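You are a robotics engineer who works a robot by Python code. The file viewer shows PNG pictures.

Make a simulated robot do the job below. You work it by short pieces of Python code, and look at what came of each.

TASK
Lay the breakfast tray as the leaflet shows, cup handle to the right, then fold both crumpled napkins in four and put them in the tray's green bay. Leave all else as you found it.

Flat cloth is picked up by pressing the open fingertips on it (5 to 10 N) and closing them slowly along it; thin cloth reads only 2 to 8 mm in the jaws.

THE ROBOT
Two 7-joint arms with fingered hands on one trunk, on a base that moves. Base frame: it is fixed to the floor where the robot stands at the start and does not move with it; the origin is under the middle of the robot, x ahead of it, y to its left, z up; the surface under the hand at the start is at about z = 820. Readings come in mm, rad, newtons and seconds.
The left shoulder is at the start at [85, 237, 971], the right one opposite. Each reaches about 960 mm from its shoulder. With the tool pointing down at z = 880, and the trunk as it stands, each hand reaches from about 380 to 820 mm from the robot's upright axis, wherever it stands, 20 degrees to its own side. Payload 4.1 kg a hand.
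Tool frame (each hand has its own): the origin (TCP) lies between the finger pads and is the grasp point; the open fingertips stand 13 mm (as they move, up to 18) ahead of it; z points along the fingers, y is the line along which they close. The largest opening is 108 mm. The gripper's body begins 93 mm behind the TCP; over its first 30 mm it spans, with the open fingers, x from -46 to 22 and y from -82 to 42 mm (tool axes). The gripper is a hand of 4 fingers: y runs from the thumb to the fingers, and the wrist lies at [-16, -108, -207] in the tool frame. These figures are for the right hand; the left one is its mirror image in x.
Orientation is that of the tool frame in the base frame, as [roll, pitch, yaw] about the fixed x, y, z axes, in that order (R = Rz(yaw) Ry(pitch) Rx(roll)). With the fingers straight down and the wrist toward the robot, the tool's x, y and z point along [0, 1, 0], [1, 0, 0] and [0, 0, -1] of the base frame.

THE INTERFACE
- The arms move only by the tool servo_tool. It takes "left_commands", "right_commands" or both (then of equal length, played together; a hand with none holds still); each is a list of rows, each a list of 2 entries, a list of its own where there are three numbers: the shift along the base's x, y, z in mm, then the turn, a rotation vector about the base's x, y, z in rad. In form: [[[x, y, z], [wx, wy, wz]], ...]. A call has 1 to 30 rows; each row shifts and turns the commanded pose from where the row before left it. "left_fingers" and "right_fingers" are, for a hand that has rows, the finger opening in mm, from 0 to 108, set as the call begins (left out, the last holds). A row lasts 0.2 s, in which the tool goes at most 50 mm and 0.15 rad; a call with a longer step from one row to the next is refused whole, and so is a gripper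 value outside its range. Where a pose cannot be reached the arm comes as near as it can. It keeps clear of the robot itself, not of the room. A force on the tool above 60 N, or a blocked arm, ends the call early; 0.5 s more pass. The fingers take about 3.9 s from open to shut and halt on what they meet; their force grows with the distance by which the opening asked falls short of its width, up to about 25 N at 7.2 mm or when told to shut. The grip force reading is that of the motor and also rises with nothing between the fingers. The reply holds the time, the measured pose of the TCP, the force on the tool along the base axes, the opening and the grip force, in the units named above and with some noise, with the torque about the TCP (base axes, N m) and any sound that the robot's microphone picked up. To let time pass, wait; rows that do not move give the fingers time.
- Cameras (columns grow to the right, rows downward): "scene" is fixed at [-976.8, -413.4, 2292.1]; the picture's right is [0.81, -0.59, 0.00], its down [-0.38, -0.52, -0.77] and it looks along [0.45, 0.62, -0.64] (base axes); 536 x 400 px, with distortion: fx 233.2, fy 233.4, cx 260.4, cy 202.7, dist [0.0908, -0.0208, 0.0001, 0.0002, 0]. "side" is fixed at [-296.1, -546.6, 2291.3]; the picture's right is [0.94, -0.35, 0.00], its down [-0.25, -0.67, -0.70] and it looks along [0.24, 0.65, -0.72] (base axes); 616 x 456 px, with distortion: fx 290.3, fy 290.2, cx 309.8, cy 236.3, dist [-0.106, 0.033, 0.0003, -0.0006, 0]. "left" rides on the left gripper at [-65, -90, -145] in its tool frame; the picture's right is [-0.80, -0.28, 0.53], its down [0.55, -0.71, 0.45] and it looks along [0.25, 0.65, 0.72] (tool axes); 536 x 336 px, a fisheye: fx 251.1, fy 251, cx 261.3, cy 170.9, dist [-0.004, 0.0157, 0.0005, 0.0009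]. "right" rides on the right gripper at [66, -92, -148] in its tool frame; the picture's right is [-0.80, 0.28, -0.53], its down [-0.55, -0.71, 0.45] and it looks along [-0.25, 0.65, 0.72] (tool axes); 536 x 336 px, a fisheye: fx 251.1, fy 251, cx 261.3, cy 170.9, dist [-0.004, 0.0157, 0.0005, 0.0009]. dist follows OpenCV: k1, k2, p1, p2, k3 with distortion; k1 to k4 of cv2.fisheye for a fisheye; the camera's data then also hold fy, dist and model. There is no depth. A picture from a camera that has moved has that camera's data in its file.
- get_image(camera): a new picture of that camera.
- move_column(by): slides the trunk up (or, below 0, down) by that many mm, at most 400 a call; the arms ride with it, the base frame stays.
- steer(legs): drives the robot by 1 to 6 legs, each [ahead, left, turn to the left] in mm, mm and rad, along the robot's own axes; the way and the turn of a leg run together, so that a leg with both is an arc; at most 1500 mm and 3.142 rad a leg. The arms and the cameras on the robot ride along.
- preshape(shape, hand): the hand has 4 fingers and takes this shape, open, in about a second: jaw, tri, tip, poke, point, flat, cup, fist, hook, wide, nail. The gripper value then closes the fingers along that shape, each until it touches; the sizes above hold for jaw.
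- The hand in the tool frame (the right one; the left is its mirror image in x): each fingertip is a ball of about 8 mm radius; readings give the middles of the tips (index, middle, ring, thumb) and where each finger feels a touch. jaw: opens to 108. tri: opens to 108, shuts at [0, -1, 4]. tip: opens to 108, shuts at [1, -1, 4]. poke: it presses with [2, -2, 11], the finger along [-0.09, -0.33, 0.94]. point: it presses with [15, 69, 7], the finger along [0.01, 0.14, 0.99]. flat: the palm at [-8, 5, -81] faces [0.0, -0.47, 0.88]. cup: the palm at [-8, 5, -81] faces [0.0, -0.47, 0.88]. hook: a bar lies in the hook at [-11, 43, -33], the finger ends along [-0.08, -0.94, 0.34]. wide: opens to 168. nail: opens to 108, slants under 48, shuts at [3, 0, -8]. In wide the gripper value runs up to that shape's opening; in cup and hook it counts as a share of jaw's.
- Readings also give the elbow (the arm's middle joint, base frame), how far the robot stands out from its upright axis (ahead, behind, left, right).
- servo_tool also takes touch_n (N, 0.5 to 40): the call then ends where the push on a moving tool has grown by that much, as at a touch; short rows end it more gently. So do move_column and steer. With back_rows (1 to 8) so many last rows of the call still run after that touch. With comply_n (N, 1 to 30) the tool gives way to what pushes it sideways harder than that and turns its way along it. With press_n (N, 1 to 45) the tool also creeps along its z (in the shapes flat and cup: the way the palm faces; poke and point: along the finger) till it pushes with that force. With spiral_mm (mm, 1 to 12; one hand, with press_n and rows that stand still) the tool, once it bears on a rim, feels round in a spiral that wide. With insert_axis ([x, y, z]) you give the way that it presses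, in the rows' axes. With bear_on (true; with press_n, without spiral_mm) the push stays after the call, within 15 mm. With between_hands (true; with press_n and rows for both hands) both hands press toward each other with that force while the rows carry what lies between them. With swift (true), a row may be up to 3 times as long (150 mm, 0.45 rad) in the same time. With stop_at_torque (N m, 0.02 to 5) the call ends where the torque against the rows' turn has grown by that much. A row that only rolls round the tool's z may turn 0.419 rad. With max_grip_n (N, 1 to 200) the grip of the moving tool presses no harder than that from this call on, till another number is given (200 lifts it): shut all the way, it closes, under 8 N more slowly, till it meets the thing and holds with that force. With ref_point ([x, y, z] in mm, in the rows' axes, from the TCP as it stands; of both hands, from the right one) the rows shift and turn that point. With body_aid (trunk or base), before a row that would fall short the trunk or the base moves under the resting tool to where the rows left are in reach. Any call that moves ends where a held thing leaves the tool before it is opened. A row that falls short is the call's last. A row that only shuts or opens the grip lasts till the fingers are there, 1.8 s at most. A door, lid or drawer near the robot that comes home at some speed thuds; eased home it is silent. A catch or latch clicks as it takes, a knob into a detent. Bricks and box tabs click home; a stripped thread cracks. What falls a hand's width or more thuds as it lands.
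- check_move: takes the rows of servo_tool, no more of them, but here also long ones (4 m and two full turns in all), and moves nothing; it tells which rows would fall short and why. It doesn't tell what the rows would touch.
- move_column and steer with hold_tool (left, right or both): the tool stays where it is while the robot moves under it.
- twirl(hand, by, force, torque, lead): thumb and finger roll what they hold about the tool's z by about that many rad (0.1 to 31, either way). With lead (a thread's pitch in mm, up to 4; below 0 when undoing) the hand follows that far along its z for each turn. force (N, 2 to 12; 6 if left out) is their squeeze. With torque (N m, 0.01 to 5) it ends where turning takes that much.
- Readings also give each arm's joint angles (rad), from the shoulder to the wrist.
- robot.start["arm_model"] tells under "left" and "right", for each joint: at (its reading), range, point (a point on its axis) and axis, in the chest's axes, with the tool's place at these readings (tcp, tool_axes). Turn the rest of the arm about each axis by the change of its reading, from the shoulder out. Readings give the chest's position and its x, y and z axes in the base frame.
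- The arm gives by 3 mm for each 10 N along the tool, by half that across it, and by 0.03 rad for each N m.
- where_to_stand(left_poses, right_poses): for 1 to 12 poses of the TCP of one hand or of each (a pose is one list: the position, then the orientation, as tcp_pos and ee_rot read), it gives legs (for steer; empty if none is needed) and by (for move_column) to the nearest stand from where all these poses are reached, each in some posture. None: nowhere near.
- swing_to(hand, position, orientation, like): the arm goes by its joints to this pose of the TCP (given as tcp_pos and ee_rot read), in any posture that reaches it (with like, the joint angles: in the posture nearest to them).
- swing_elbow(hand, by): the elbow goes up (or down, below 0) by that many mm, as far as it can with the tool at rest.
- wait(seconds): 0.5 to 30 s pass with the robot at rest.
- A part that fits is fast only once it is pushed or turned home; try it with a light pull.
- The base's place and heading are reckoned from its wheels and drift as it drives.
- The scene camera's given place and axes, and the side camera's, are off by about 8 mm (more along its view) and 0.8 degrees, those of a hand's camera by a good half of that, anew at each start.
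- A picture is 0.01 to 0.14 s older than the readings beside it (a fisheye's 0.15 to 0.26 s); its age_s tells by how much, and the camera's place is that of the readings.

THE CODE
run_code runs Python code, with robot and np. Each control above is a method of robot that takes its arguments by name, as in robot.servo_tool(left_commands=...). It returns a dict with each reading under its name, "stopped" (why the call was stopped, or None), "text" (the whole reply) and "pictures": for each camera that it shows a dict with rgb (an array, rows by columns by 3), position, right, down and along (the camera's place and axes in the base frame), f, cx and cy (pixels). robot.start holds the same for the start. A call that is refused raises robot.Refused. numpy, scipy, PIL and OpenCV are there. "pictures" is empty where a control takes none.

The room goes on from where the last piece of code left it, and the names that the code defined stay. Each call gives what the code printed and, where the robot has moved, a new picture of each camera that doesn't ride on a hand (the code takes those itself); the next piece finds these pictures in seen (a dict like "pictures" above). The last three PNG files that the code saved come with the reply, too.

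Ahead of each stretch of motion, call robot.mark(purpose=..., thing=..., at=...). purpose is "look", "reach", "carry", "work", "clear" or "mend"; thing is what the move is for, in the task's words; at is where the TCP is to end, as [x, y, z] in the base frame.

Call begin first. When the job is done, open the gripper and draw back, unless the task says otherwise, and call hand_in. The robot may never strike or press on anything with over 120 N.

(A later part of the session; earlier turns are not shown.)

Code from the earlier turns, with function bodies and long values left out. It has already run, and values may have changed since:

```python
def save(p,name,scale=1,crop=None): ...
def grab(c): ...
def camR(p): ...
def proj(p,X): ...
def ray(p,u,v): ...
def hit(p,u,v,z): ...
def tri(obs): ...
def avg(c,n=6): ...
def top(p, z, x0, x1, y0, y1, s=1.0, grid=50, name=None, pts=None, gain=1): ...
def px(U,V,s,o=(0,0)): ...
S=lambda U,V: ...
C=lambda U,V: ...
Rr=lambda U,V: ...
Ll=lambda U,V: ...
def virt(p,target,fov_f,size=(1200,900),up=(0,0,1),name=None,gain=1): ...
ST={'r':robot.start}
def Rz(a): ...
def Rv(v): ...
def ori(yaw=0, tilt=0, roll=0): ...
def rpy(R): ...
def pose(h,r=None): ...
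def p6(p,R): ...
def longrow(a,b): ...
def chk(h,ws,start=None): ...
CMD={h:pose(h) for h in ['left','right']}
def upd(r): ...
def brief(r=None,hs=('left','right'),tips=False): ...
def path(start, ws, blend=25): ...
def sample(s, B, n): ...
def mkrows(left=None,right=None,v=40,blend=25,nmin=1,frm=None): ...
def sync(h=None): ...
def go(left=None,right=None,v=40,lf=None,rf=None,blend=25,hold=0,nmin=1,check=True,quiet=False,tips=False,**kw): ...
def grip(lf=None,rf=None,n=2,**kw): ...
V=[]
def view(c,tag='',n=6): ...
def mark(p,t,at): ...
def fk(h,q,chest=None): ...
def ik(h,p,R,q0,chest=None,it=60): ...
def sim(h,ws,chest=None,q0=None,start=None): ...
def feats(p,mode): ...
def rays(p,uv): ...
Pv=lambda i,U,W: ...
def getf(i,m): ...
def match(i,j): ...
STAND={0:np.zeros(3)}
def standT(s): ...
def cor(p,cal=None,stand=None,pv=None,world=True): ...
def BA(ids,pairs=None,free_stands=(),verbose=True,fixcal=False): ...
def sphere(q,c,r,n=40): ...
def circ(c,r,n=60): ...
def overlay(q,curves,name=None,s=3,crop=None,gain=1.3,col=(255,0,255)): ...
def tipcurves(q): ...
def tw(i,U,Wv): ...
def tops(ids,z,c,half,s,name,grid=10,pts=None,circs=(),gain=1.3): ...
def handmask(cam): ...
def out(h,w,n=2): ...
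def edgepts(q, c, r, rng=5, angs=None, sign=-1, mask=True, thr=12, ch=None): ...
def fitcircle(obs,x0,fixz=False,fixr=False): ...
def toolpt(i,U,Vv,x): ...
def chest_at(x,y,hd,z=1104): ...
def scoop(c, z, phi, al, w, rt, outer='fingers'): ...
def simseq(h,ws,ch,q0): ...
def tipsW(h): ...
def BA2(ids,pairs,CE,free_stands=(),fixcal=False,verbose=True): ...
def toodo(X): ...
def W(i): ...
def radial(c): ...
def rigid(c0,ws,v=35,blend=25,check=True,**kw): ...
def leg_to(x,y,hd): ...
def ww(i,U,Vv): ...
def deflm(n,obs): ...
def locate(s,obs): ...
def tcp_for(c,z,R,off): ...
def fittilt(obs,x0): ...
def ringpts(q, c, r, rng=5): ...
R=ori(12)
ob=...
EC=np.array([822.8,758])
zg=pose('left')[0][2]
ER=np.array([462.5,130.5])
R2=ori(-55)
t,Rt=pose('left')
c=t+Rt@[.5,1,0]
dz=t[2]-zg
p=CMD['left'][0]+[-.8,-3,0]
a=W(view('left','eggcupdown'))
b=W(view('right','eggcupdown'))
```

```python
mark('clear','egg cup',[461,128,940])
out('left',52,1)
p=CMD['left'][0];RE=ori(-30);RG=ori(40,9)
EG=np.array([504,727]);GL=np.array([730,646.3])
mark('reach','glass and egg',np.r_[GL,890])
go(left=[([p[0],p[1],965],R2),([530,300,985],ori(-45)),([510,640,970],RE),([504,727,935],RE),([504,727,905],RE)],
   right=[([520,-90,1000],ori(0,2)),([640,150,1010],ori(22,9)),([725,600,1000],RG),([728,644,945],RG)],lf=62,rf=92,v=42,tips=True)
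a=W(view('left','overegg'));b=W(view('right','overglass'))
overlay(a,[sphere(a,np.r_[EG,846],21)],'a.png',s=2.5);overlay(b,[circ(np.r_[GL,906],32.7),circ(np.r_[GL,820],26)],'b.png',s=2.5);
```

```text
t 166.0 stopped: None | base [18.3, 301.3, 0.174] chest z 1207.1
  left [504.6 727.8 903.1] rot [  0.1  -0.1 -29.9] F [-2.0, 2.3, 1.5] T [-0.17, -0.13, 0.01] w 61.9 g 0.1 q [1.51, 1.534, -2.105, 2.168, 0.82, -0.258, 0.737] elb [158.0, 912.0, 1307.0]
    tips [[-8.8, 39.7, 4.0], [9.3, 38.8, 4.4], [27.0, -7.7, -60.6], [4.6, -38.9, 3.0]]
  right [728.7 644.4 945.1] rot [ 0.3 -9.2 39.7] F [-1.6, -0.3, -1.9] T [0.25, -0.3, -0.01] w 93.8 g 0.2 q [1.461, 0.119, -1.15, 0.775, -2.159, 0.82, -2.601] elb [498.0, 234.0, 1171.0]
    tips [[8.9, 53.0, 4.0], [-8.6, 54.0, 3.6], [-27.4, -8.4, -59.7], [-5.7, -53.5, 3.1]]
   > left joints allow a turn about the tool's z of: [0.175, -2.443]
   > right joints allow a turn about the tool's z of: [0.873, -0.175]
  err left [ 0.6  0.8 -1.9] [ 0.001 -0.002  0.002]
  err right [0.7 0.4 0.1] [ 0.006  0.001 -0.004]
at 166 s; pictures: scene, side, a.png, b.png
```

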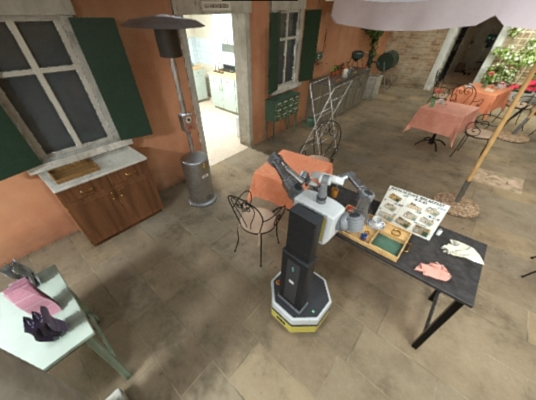

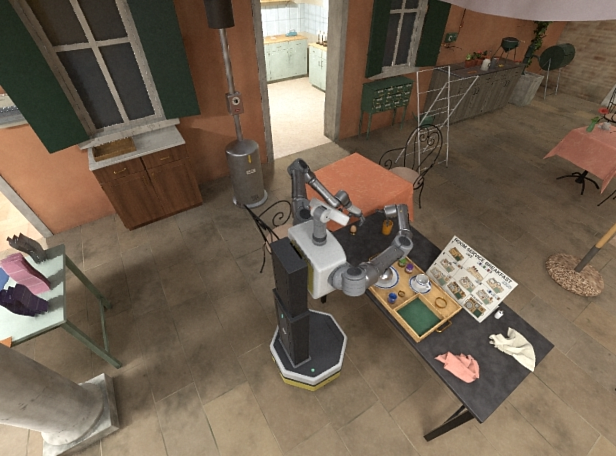

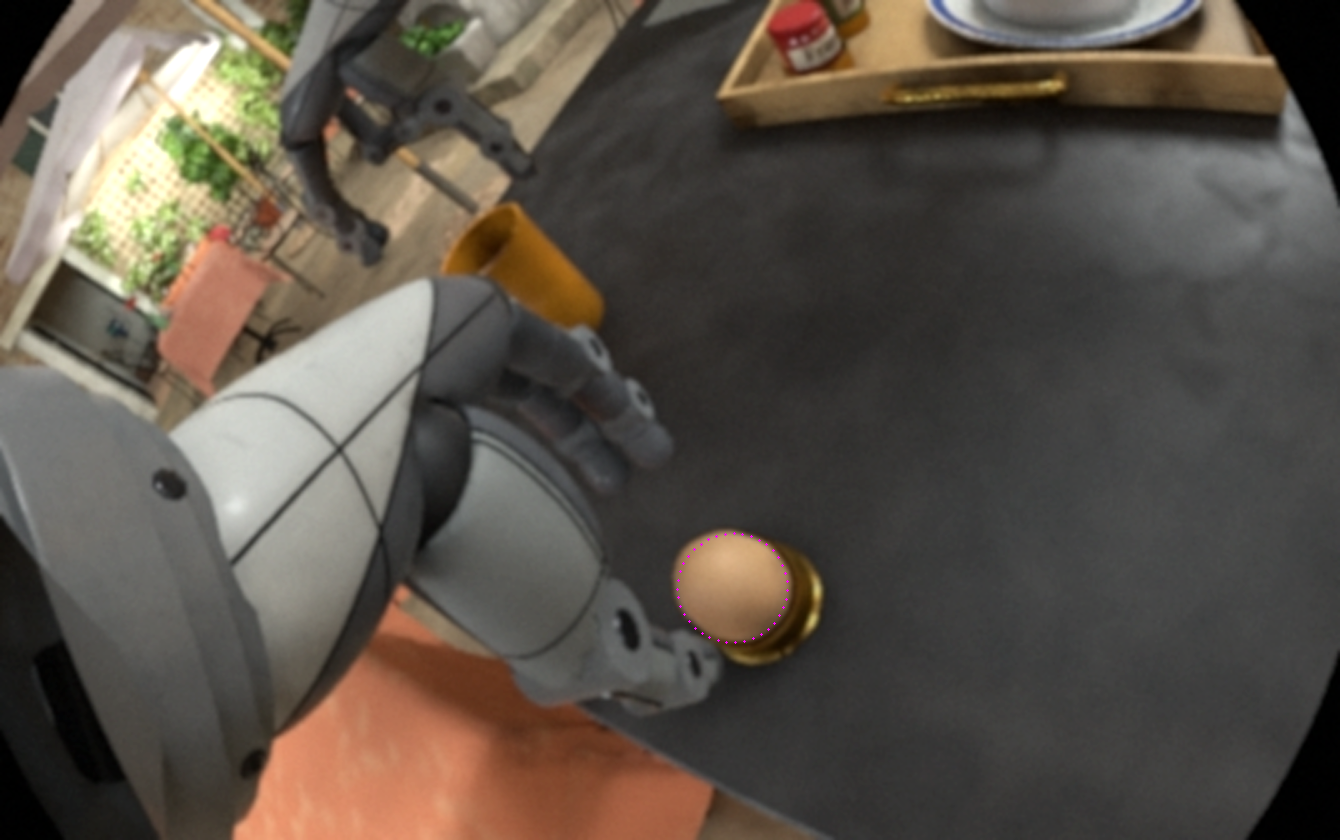

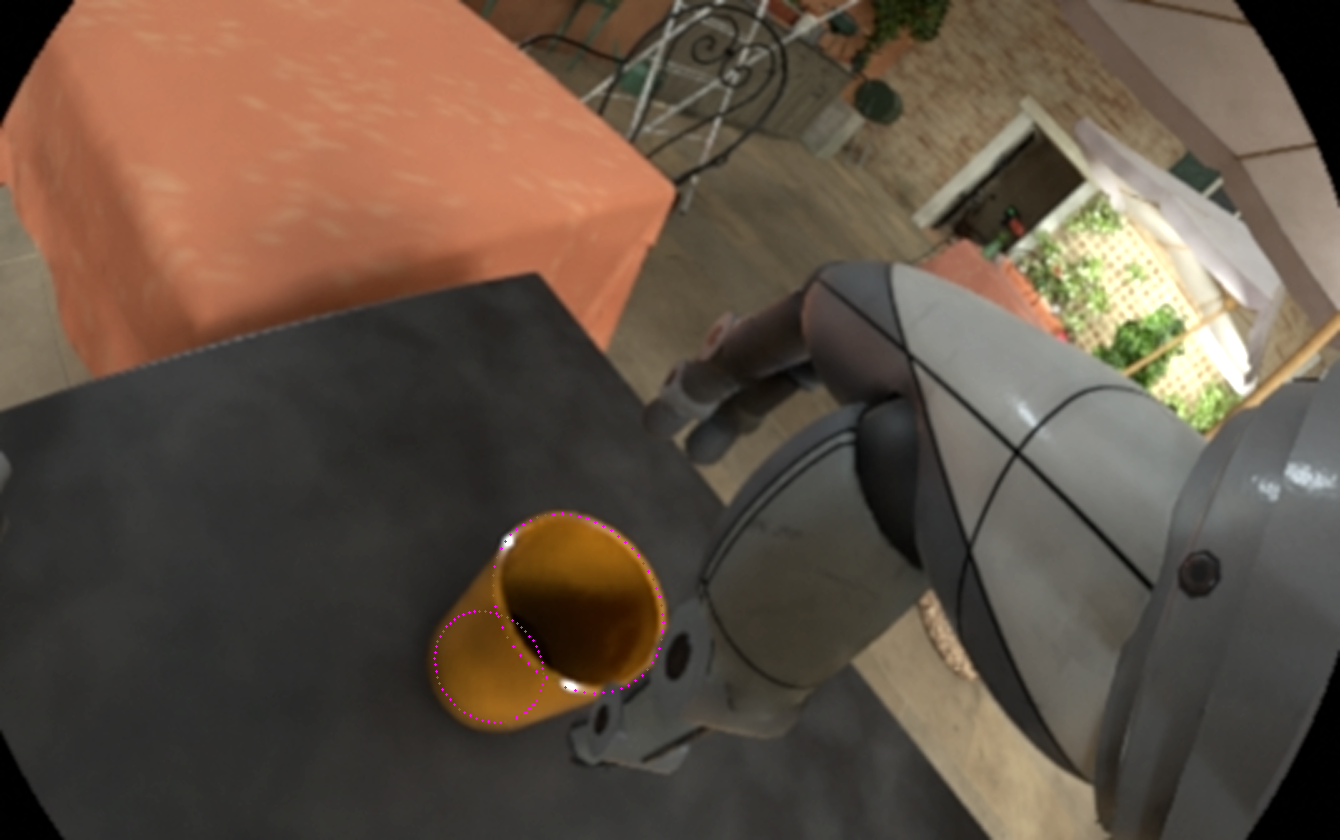

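```python
go(left=[(tcp_for(EG,856,RE,(.5,1))-[.6,.8,0],RE)],right=[(tcp_for(GL,915,RG,(-1,1))-[.7,.4,0],RG),(tcp_for(GL,886,RG,(-1,1))-[.7,.4,0],RG)],lf=58,rf=86,v=16,blend=5,tips=True)
grip(lf=28,n=1,max_grip_n=6)
grip(rf=45,n=1,max_grip_n=12)
a=W(view('left','gegg'));b=W(view('right','gglass'))
overlay(a,[sphere(a,np.r_[EG,846],21)],'a.png',s=4,crop=(170,90,400,330));overlay(b,[circ(np.r_[GL,906],32.7),circ(np.r_[GL,820],28)],'b.png',s=4,crop=(130,90,360,330));
```

```text
t 167.7 stopped: None | base [18.3, 301.3, 0.174] chest z 1207.1
  left [502.7 726.3 854.2] rot [  0.   -0.1 -29.8] F [-0.2, 2.0, 2.0] T [-0.11, 0.17, 0.05] w 57.8 g 0.2 q [1.262, 1.485, -1.943, 2.1, 0.621, -0.25, 0.853] elb [165.0, 918.0, 1263.0]
    tips [[-9.8, 36.7, 3.8], [9.1, 37.1, 4.2], [27.0, -7.7, -60.6], [3.9, -37.3, 3.3]]
  right [728.9 646.  885.5] rot [ 0.3 -9.2 39.7] F [-0.1, -0.8, -0.2] T [0.11, -0.16, 0.26] w 83.5 g 0.1 q [1.396, 0.059, -1.183, 0.677, -2.183, 0.721, -2.623] elb [486.0, 246.0, 1140.0]
    tips [[8.7, 49.6, 4.5], [-9.5, 51.1, 4.0], [-27.4, -8.4, -59.7], [-5.9, -49.5, 2.0]]
   > left joints allow a turn about the tool's z of: [0.349, -2.443]
   > right joints allow a turn about the tool's z of: [0.698, -0.175]
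  err left [ 0.4  0.  -1.8] [-0.001 -0.001  0.004]
  err right [ 1.  -0.  -0.3] [ 0.006  0.001 -0.004]
t 169.0 stopped: None | base [18.3, 301.3, 0.174] chest z 1207.0
  left [502.7 726.6 854.1] rot [  0.1  -0.1 -29.8] F [-0.1, 1.9, 2.3] T [-0.07, 0.21, 0.07] w 35.9 g 4.3 q [1.262, 1.485, -1.941, 2.098, 0.621, -0.25, 0.853] elb [165.0, 918.0, 1263.0]
    tips [[-9.7, 23.8, 4.3], [9.1, 26.1, 4.0], [26.9, -7.9, -62.4], [1.8, -26.2, 3.2]]
   > left_mean force: [-0.23, 1.99, 2.21]
   > left_touch: [[-7.8, 17.9, 5.3], [7.7, 19.7, 4.7], -, [1.5, -19.2, 3.3]]
   > right_mean force: [-0.37, -1.04, -0.4]
   > left joints allow a turn about the tool's z of: [0.349, -2.443]
t 171.2 stopped: None | base [18.3, 301.3, 0.174] chest z 1207.0
  right [728.2 646.9 885.6] rot [ 0.3 -9.1 39.7] F [-0.5, -1.6, -0.7] T [0.21, -0.29, 0.25] w 55.6 g 12.1 q [1.398, 0.058, -1.183, 0.675, -2.182, 0.723, -2.623] elb [486.0, 247.0, 1140.0]
    tips [[10.2, 34.6, 3.4], [-8.4, 34.4, 3.9], [-27.2, -5.1, -70.5], [-4.3, -37.7, 2.8]]
   > left_mean force: [-0.27, 1.84, 2.28]
   > left_touch: [[-7.1, 18.2, 5.8], [7.8, 19.1, 5.0], -, [0.9, -18.5, 3.8]]
   > right_mean force: [-0.39, -1.41, -0.71]
   > right_touch: [[8.4, 29.9, 3.1], [-7.6, 30.2, 3.1], -, [-1.7, -31.9, 3.8]]
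   > right joints allow a turn about the tool's z of: [0.698, -0.175]
at 171 s; pictures: scene, side, a.png, b.png
```

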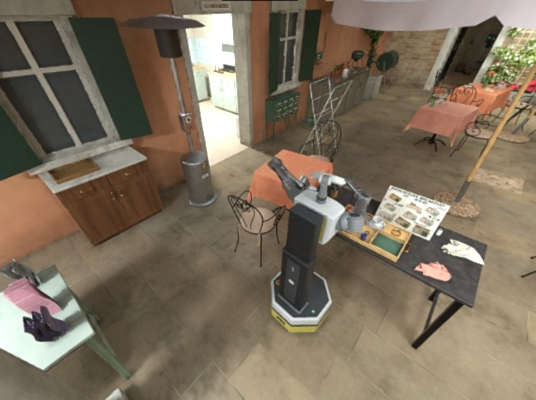

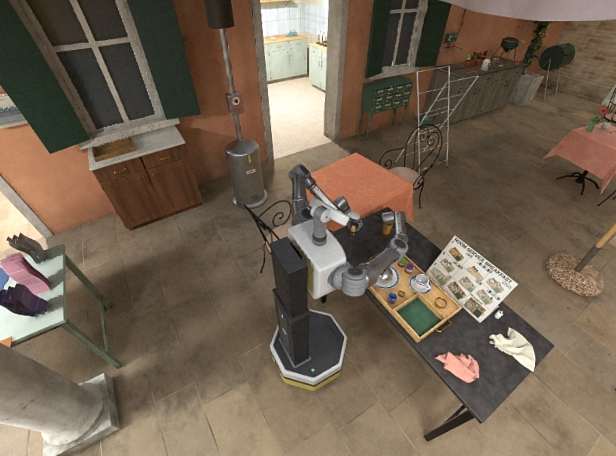

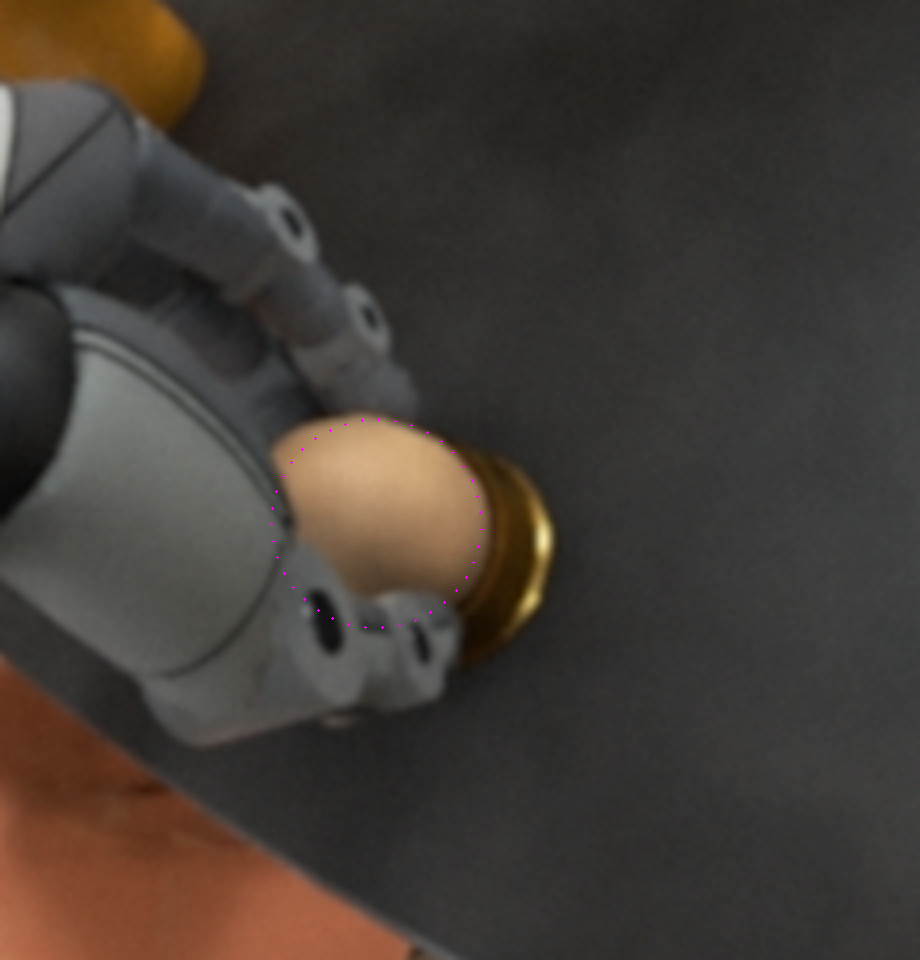

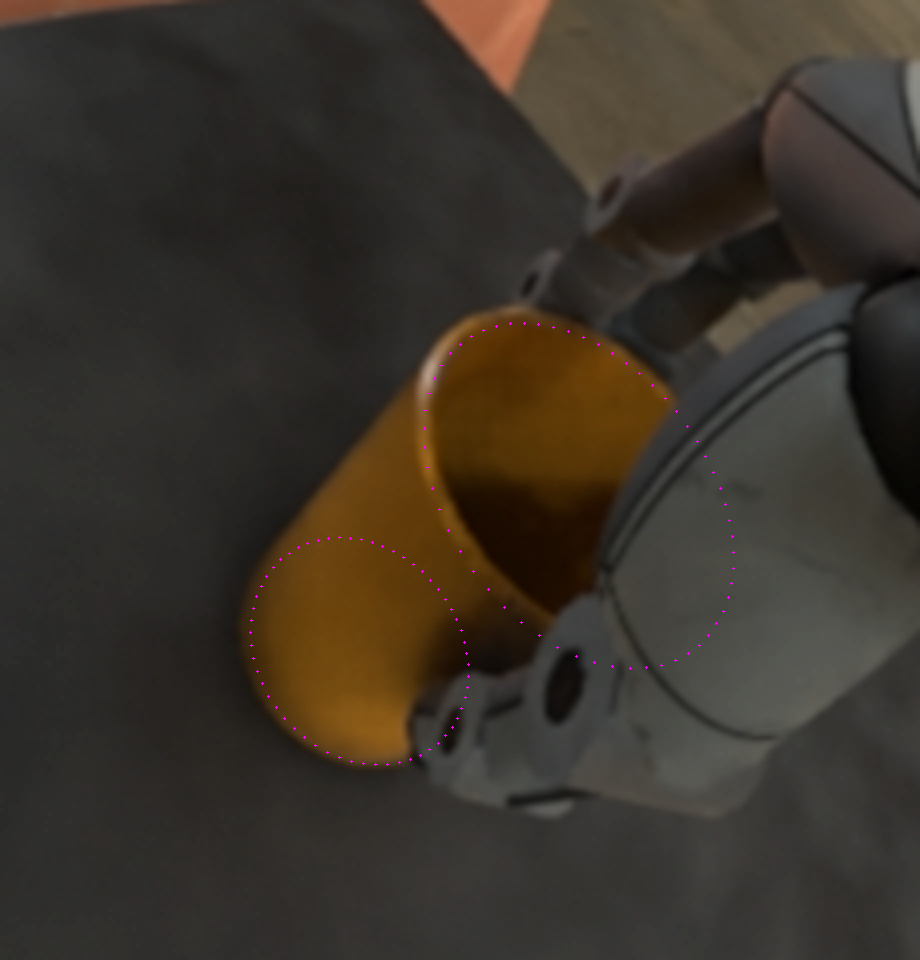

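```python
GR=np.array([735,10]);RG2=ori(-5,9)
mark('carry','glass',np.r_[GR,896])
pl=CMD['left'][0];pr=CMD['right'][0]
go(left=[(pl+[0,0,60],RE),([520,520,965],ori(-45))],
   right=[(pr+[-3,-3,105],RG),([735,300,995],ori(20,9)),(tcp_for(GR,985,RG2,(-1,1)),RG2),(tcp_for(GR,925,RG2,(-1,1)),RG2)],v=40,tips=True)
b=W(view('right','glassover'));t,Rt=pose('right');c=t+Rt@[-1,1,0];dz=t[2]-885.6
overlay(b,[circ(np.r_[c[:2],906+dz],32.7,40),circ(np.r_[c[:2],820+dz],29,40),circ(np.r_[GR,846],33,40)],'b.png',s=6,crop=(160,130,330,300),gain=1.5)
tops([47,13,61,55,41,b],846,GR,55,4.4,'a.png',10,circs=[(*GR,33)])
save(view('left','eggwait'),'c.png',2)
```

```text
t 176.8 stopped: None | base [18.3, 301.3, 0.174] chest z 1206.2
  left [520.2 520.6 961.5] rot [ -0.    0.1 -44.6] F [-0.5, 1.7, 0.6] T [-0.07, 0.1, 0.04] w 35.7 g 4.7 q [1.644, 1.225, -1.96, 2.33, 0.817, -0.487, 0.918] elb [272.0, 859.0, 1320.0]
    tips [[-9.7, 23.8, 4.3], [8.8, 25.3, 4.1], [26.6, -5.8, -67.9], [1.8, -26.2, 3.2]]
  right [734.3  11.6 925.5] rot [-0.1 -8.9 -5.1] F [-1.3, -1.4, -4.1] T [0.26, -0.6, 0.14] w 55.4 g 12.2 q [0.997, 1.401, -1.117, 1.78, -2.327, 0.937, -1.967] elb [374.0, -224.0, 1221.0]
    tips [[10.2, 34.6, 3.4], [-8.4, 34.4, 3.9], [-27.0, -4.9, -70.8], [-4.3, -37.7, 2.8]]
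   > left_touch: [[-7.6, 18.5, 4.9], [8.0, 19.0, 5.7], -, [1.1, -20.7, 3.8]]
   > right_touch: [[8.7, 30.0, 2.6], [-7.7, 30.0, 3.0], -, [-2.1, -31.7, 3.2]]
   > left joints allow a turn about the tool's z of: [0.175, -2.094]
   > right joints allow a turn about the tool's z of: [5.585, -0.524]
  err left [ 0.2  0.6 -3.5] [0.001 0.001 0.007]
  err right [0.2 0.5 0.7] [-0.002  0.002 -0.003]
at 177 s; pictures: scene, side, b.png, a.png, c.png
```

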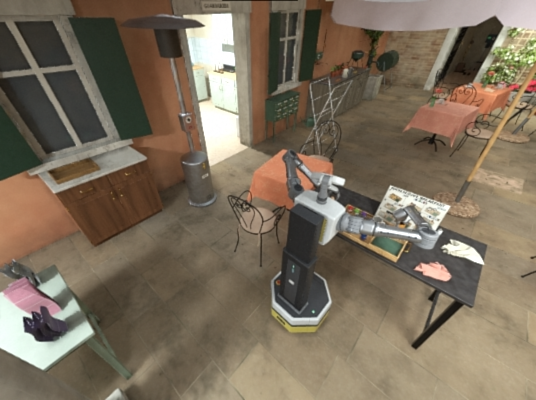

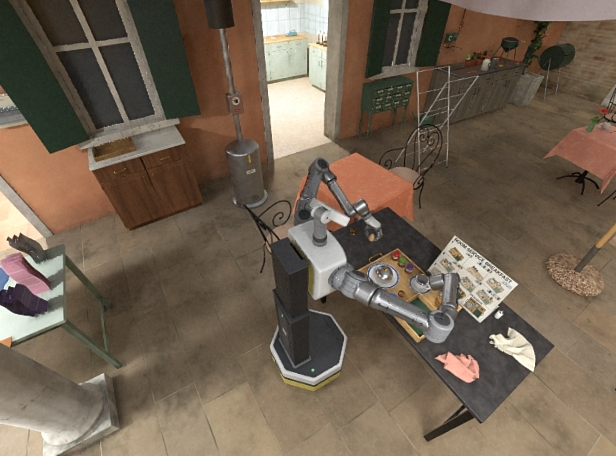

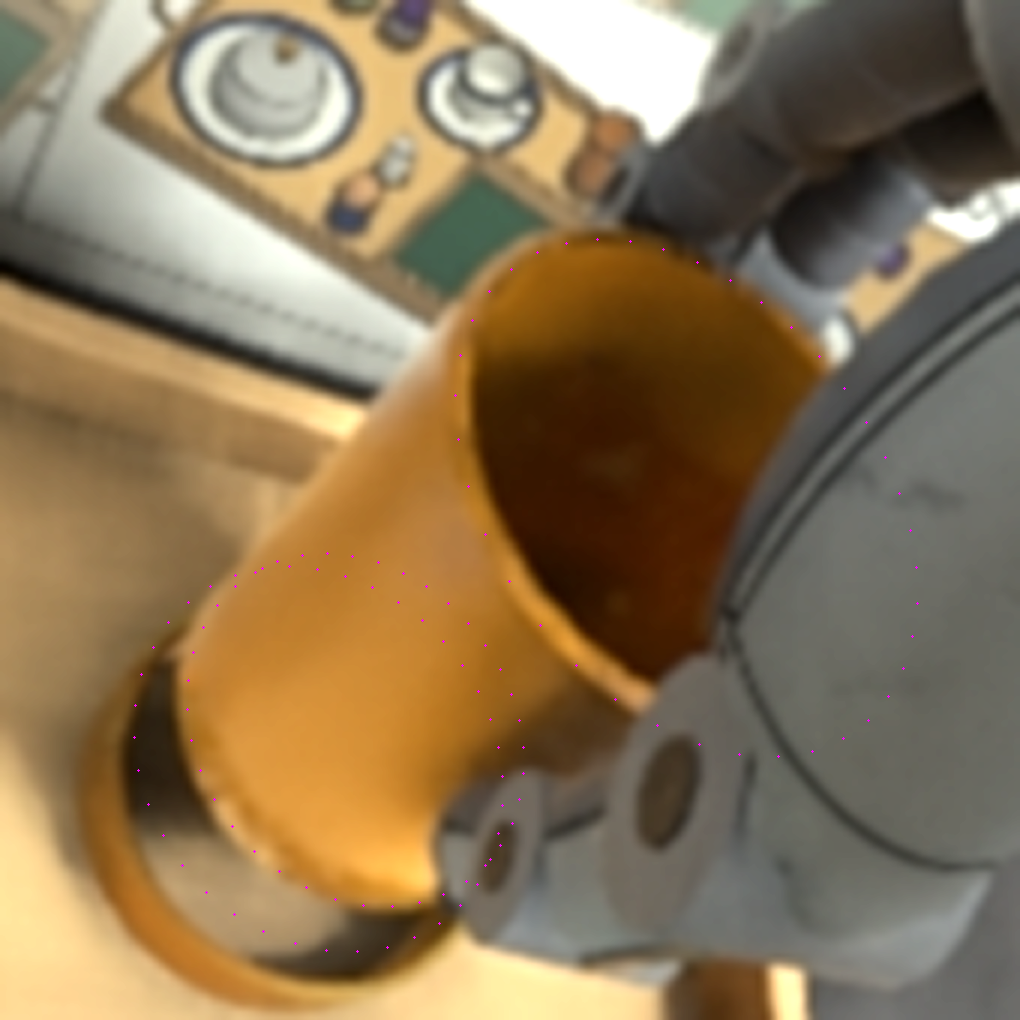

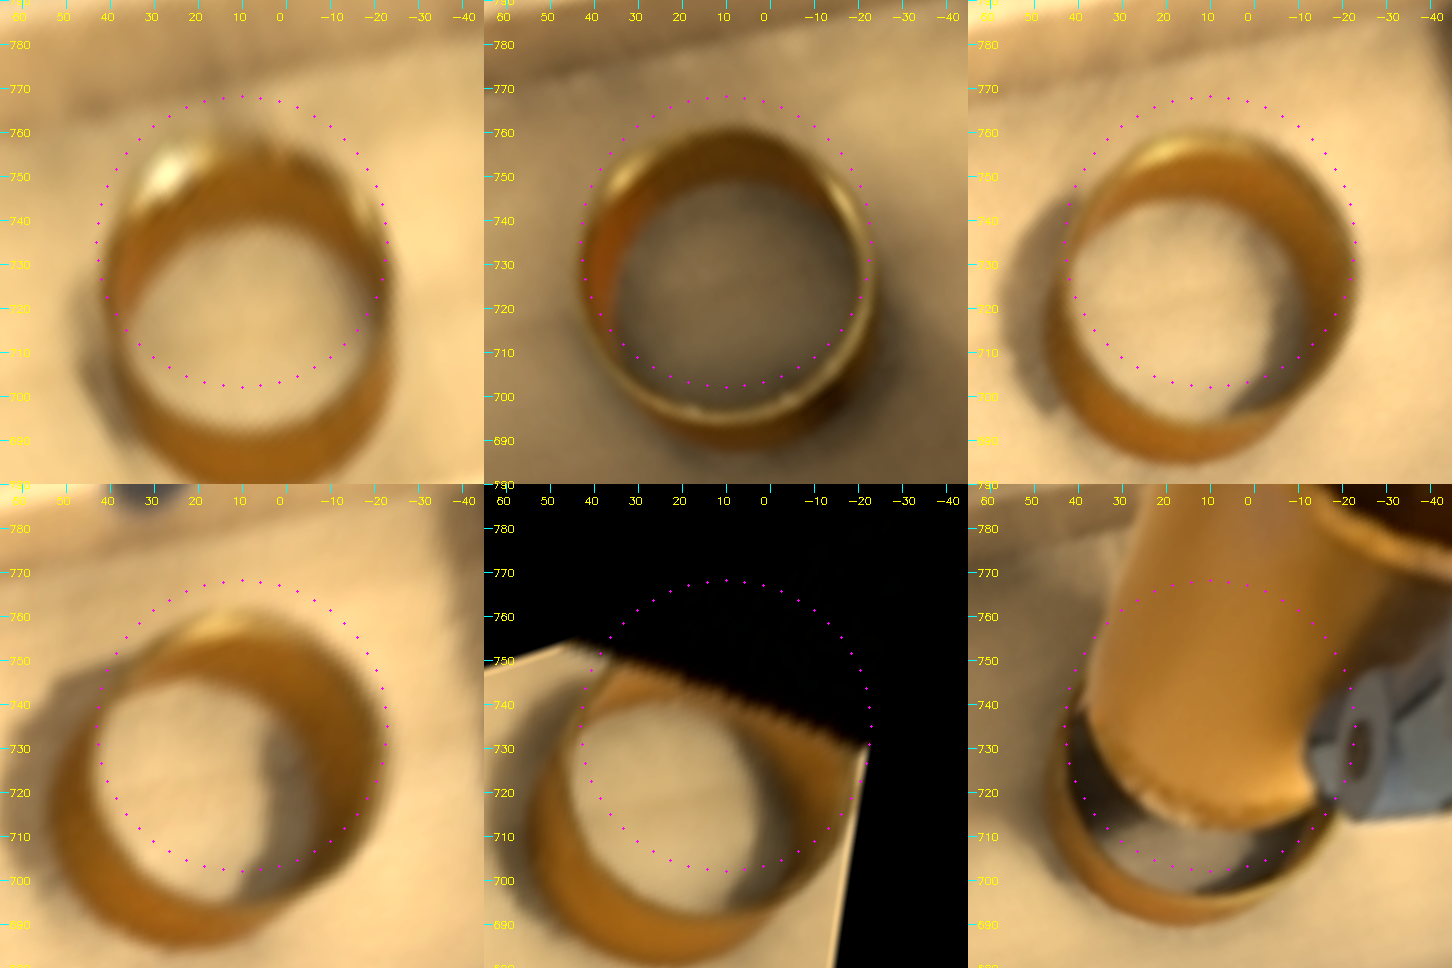

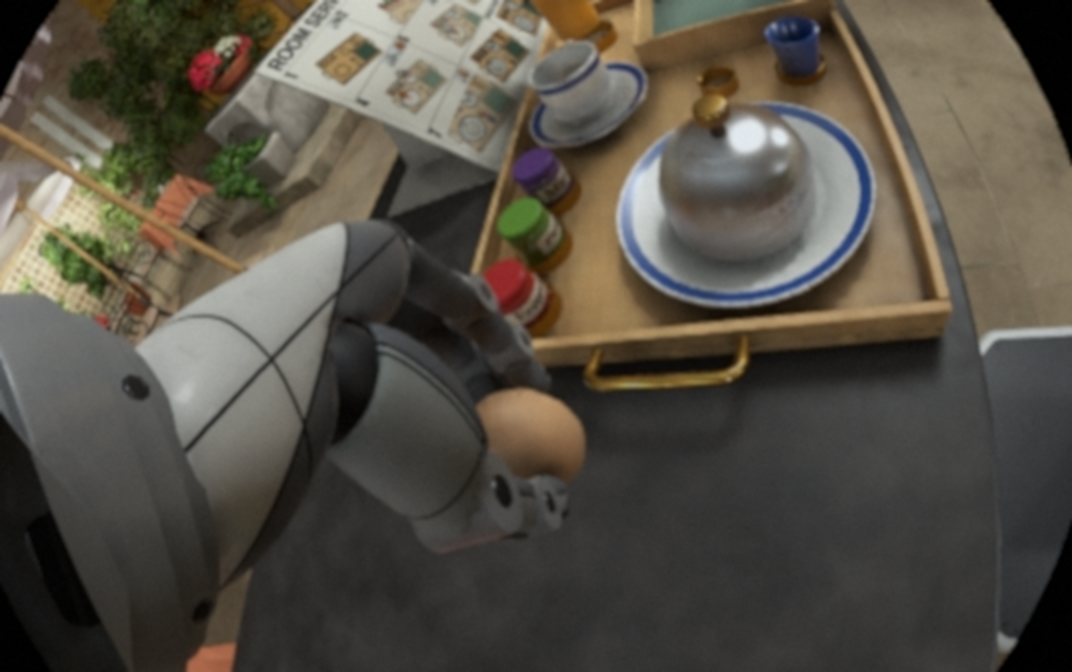

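```python
import inspect
print(len(V), pose('right'), pose('left'))
print(CMD)
```

```text
84 (array([734.3,  11.6, 925.5]), array([[ 0.08967552,  0.98396735,  0.15416408],
       [ 0.99596903, -0.08828372, -0.01586453],
       [-0.002     ,  0.15496531, -0.98791789]])) (array([520.2, 520.6, 961.5]), array([[ 0.7024232 ,  0.71175864, -0.00113359],
       [ 0.71175954, -0.70242231,  0.00111872],
       [ 0.        , -0.00159265, -0.99999873]]))
{'left': (array([520., 520., 965.]), array([[ 0.70710678,  0.70710678,  0.        ],
       [ 0.70710678, -0.70710678,  0.        ],
       [ 0.        ,  0.        , -1.        ]])), 'right': (array([734.10322585,  11.08227741, 924.84356553]), array([[ 0.08715574,  0.98392989,  0.15583918],
       [ 0.9961947 , -0.08608271, -0.01363416],
       [ 0.        ,  0.15643447, -0.98768834]]))}
at 177 s; pictures: none, as the robot has not moved
```

```python
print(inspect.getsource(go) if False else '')
mark('carry','amber glass',[726,10,895])
r=go(right=[(np.array([726.0,10.2,916.0]),RG2)],v=8)
i=view('right','glass above ring')
print(i if isinstance(i,int) else len(V)-1)
i=len(V)-1
q=W(i)
P,Rm=pose('right')
gc=P+Rm@np.array([-1,1,0])
print(gc)
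overlay(q,[circ(np.array([727.3,10,846]),32),circ(np.array([gc[0],gc[1],gc[2]-65.6]),29.5)],name='o.png',s=3,crop=(100,60,420,300))
save(V[i],'raw.png',3,(100,60,420,300))
```

```text
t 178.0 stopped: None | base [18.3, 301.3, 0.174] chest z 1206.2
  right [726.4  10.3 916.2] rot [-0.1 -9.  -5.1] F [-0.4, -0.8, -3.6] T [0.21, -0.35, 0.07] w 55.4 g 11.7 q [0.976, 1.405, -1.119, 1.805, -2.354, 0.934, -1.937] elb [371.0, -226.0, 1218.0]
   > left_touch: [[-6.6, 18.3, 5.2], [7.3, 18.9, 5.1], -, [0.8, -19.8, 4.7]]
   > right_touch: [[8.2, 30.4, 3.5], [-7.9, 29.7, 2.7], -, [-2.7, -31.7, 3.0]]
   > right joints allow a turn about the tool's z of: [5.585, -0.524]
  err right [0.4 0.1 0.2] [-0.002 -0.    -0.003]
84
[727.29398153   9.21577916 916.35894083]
at 178 s; pictures: scene, side, o.png, raw.png
```

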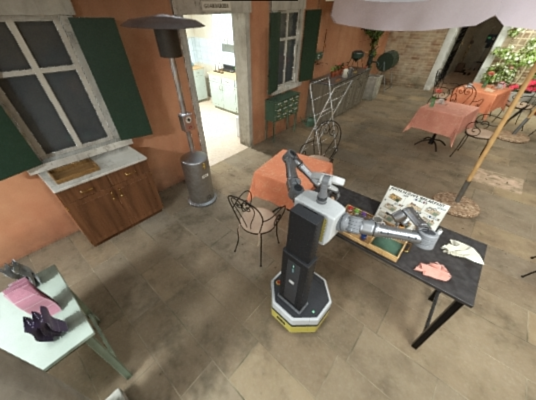

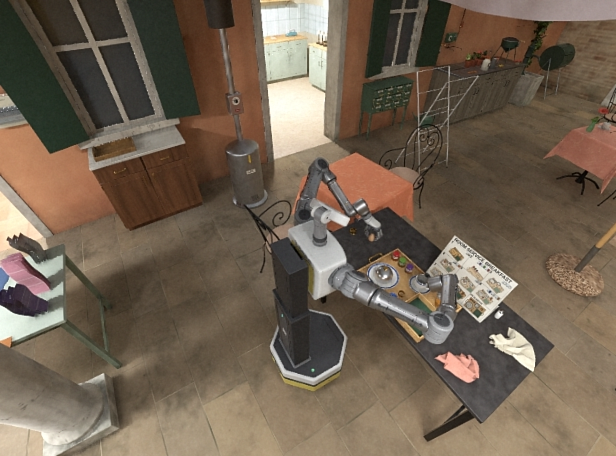

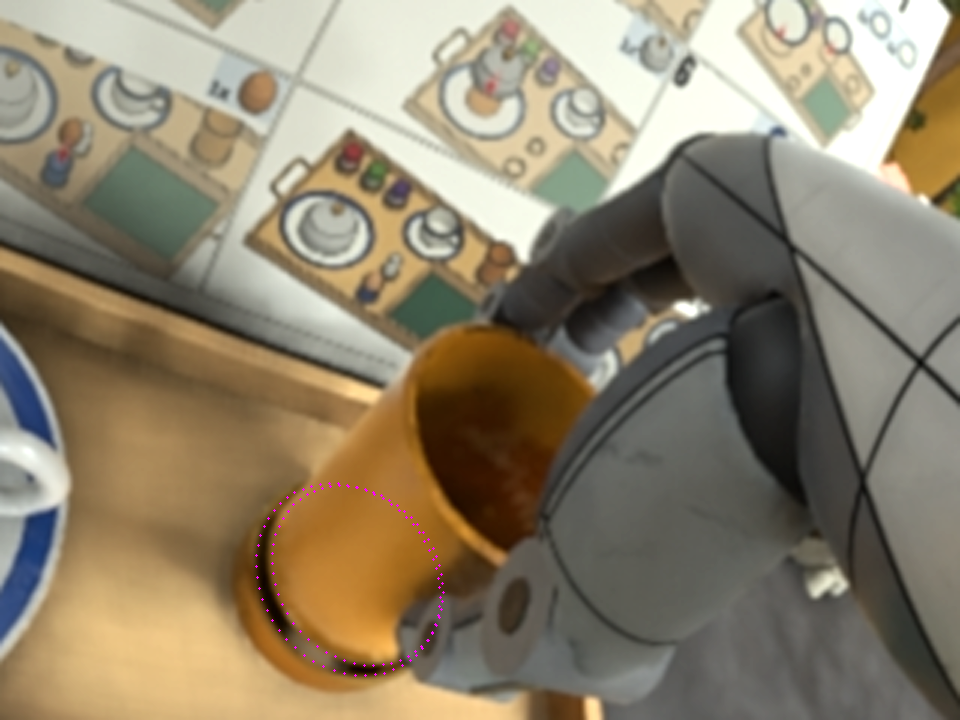

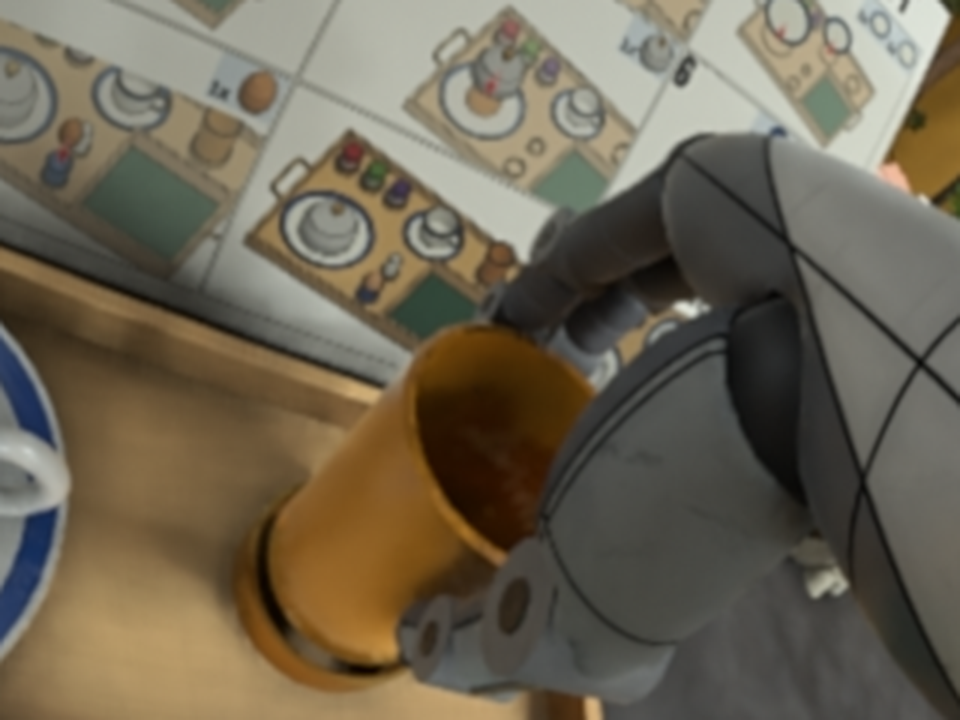

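```python
r=go(right=[(np.array([726.0,10.4,894.0]),RG2)],v=5,touch_n=12,hold=2)
i=view('right','glass down'); i=len(V)-1
q=W(i)
P,Rm=pose('right')
gc=P+Rm@np.array([-1,1,0])
overlay(q,[circ(np.array([727.3,10,846]),32)],name='o.png',s=3,crop=(100,60,420,300))
```

```text
t 180.0 stopped: None | base [18.3, 301.3, 0.174] chest z 1206.3
  right [726.4  10.3 895.3] rot [-0.1 -9.  -5.1] F [1.6, -1.6, -1.2] T [0.12, 0.01, 0.31] w 55.4 g 11.4 q [0.948, 1.381, -1.126, 1.789, -2.398, 0.918, -1.913] elb [374.0, -224.0, 1207.0]
   > left_mean force: [-0.66, 1.64, 0.6]
   > left_touch: [[-6.8, 18.2, 4.6], [8.7, 18.9, 4.8], -, [1.0, -20.0, 4.0]]
   > right_mean force: [1.39, -1.16, -1.66]
   > right_touch: [[7.9, 29.8, 2.7], [-7.4, 30.1, 3.1], -, [-2.3, -31.9, 2.6]]
   > right joints allow a turn about the tool's z of: [5.585, -0.524]
  err right [ 0.4 -0.1  1.3] [-0.002 -0.    -0.003]
at 180 s; pictures: scene, side, o.png
```

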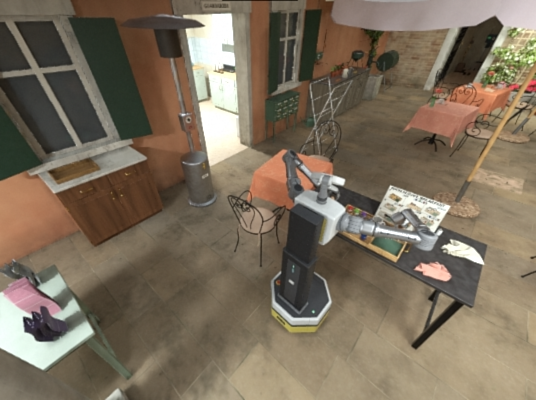

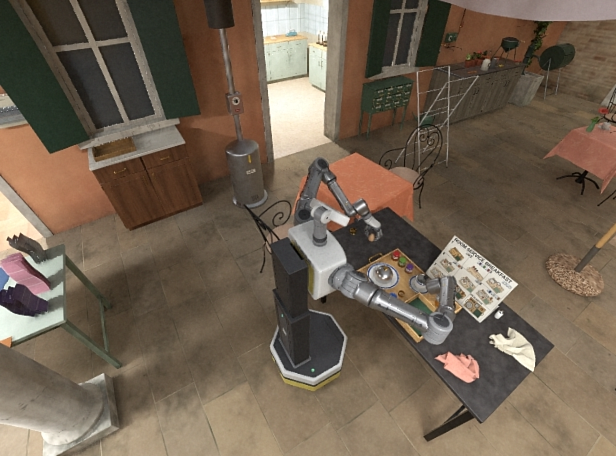

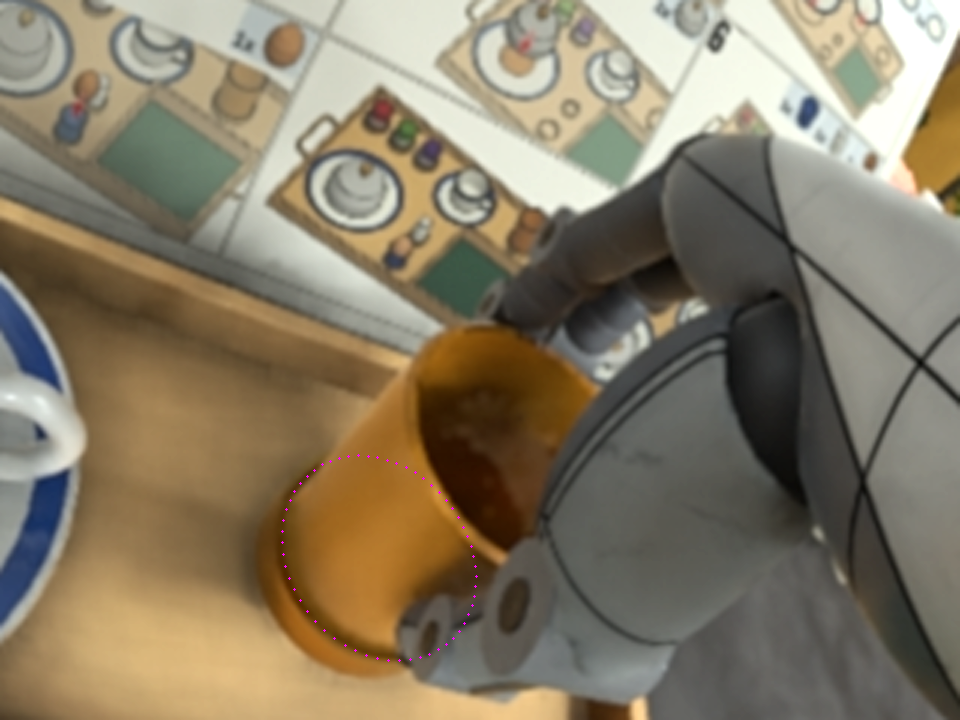

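```python
mark('clear','amber glass',[745,-70,995])
r=out('right',80,2)
r=go(right=[(np.array([726.0,10.4,960.0]),RG2),(np.array([745,-70,995.0]),ori(0,12))],v=30)
i=view('right','glass placed'); i=len(V)-1
save(V[i],'raw.png',2)
```

```text
t 183.8 stopped: None | base [18.3, 301.3, 0.174] chest z 1206.2
  right [745.6 -70.2 995.4] rot [ -0.  -11.8  -0.2] F [-1.9, 2.3, -3.0] T [-0.19, -0.52, -0.3] w 80.5 g 0.0 q [0.991, 1.6, -1.101, 1.676, -2.025, 0.689, -2.337] elb [320.0, -254.0, 1267.0]
   > left_touch: [[-7.6, 17.7, 5.3], [8.3, 19.3, 6.0], -, [0.7, -20.0, 3.8]]
   > right joints allow a turn about the tool's z of: [5.76, -0.175]
  err right [ 0.6 -0.2  0.4] [ 0.     0.004 -0.004]
at 184 s; pictures: scene, side, raw.png
```

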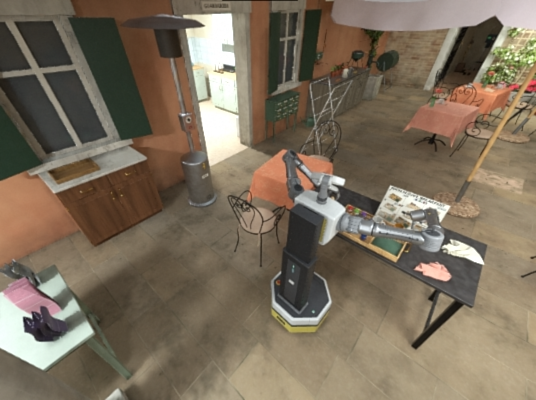

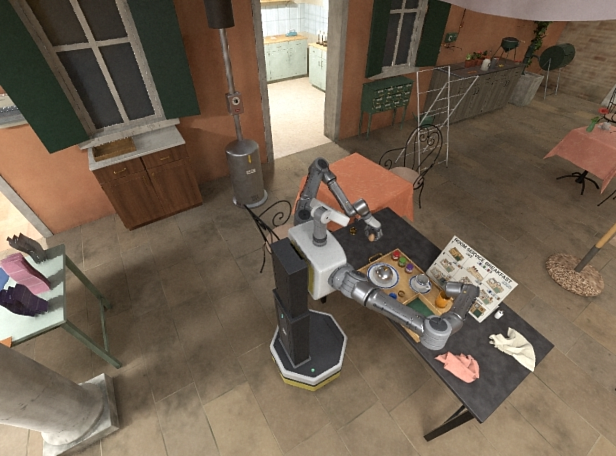

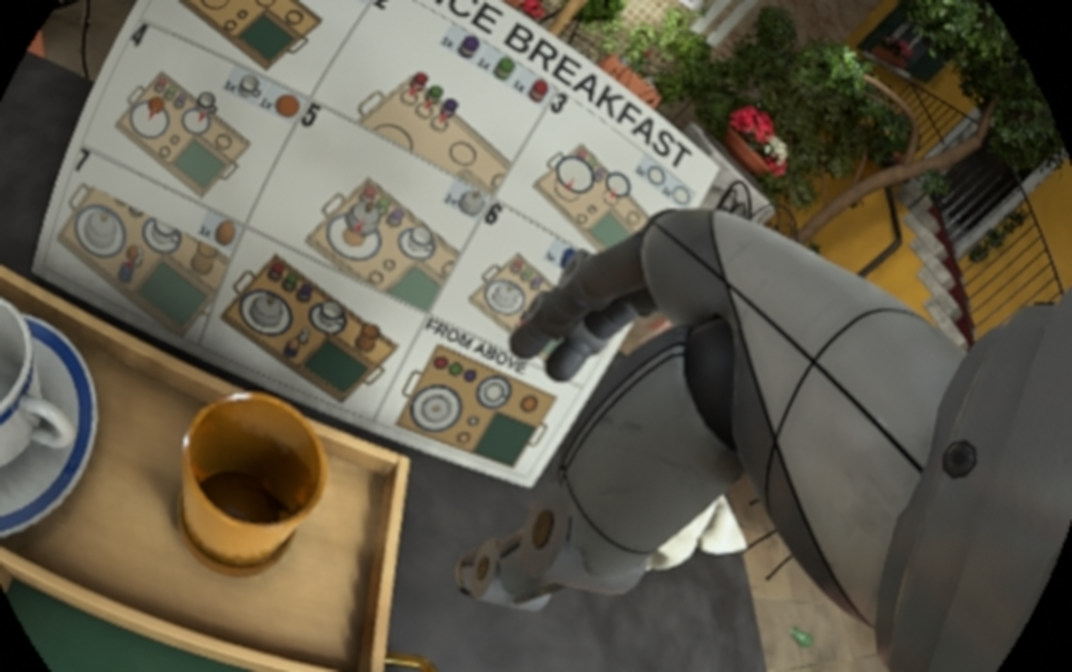

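```python
iR0=len(V)-1
view('left','before drive 3'); iL0=len(V)-1
mark('reach','salt shaker',[745,-70,995])
leg=leg_to(130,-270,0.174); print(leg)
r=robot.steer(legs=[leg],hold_tool='both'); upd(r); brief(r)
STAND[3]=STAND[2].copy(); ST['stand']=3
view('right','after drive 3'); iR1=len(V)-1
view('left','after drive 3'); iL1=len(V)-1
save(V[iR1],'r1.png',2)
save(V[iL0],'l0.png',2)
save(V[iL1],'l1.png',2)
print(iR0,iL0,iR1,iL1,STAND)
```

```text
[11.107992179114362, -582.011333660908, 0.0]
t 187.1 stopped: None | base [42.5, 175.2, 0.172] chest z 1205.2
  left [519.9 522.5 961.7] rot [ -0.1   0.1 -44.5] F [-0.2, 1.3, 1.4] T [0.02, 0.1, 0.08] w 35.7 g 4.5 q [1.885, 1.456, -2.304, 2.302, 1.246, -0.257, 0.351] elb [209.1, 757.0, 1366.0]
  right [745.7 -68.7 995.7] rot [ -0.1 -11.9  -0.1] F [-1.2, 1.1, 0.3] T [-0.08, -0.26, -0.05] w 80.5 g 0.1 q [1.107, 1.429, -1.086, 1.906, -2.274, 1.023, -1.99] elb [402.0, -349.0, 1247.0]
   > left_touch: [[-7.3, 18.3, 5.5], [7.6, 18.7, 4.9], -, [0.9, -19.7, 4.0]]
   > cut short: leg 1
86 87 88 89 {0: array([0., 0., 0.]), 1: array([-3.68740743e+00, -4.19607800e+00, -4.08202413e-03]), 2: array([-3.86719611e+00, -5.21110027e+00, -2.93384888e-03]), 3: array([-3.86719611e+00, -5.21110027e+00, -2.93384888e-03])}
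at 187 s; pictures: scene, side, r1.png, l0.png, l1.png
```

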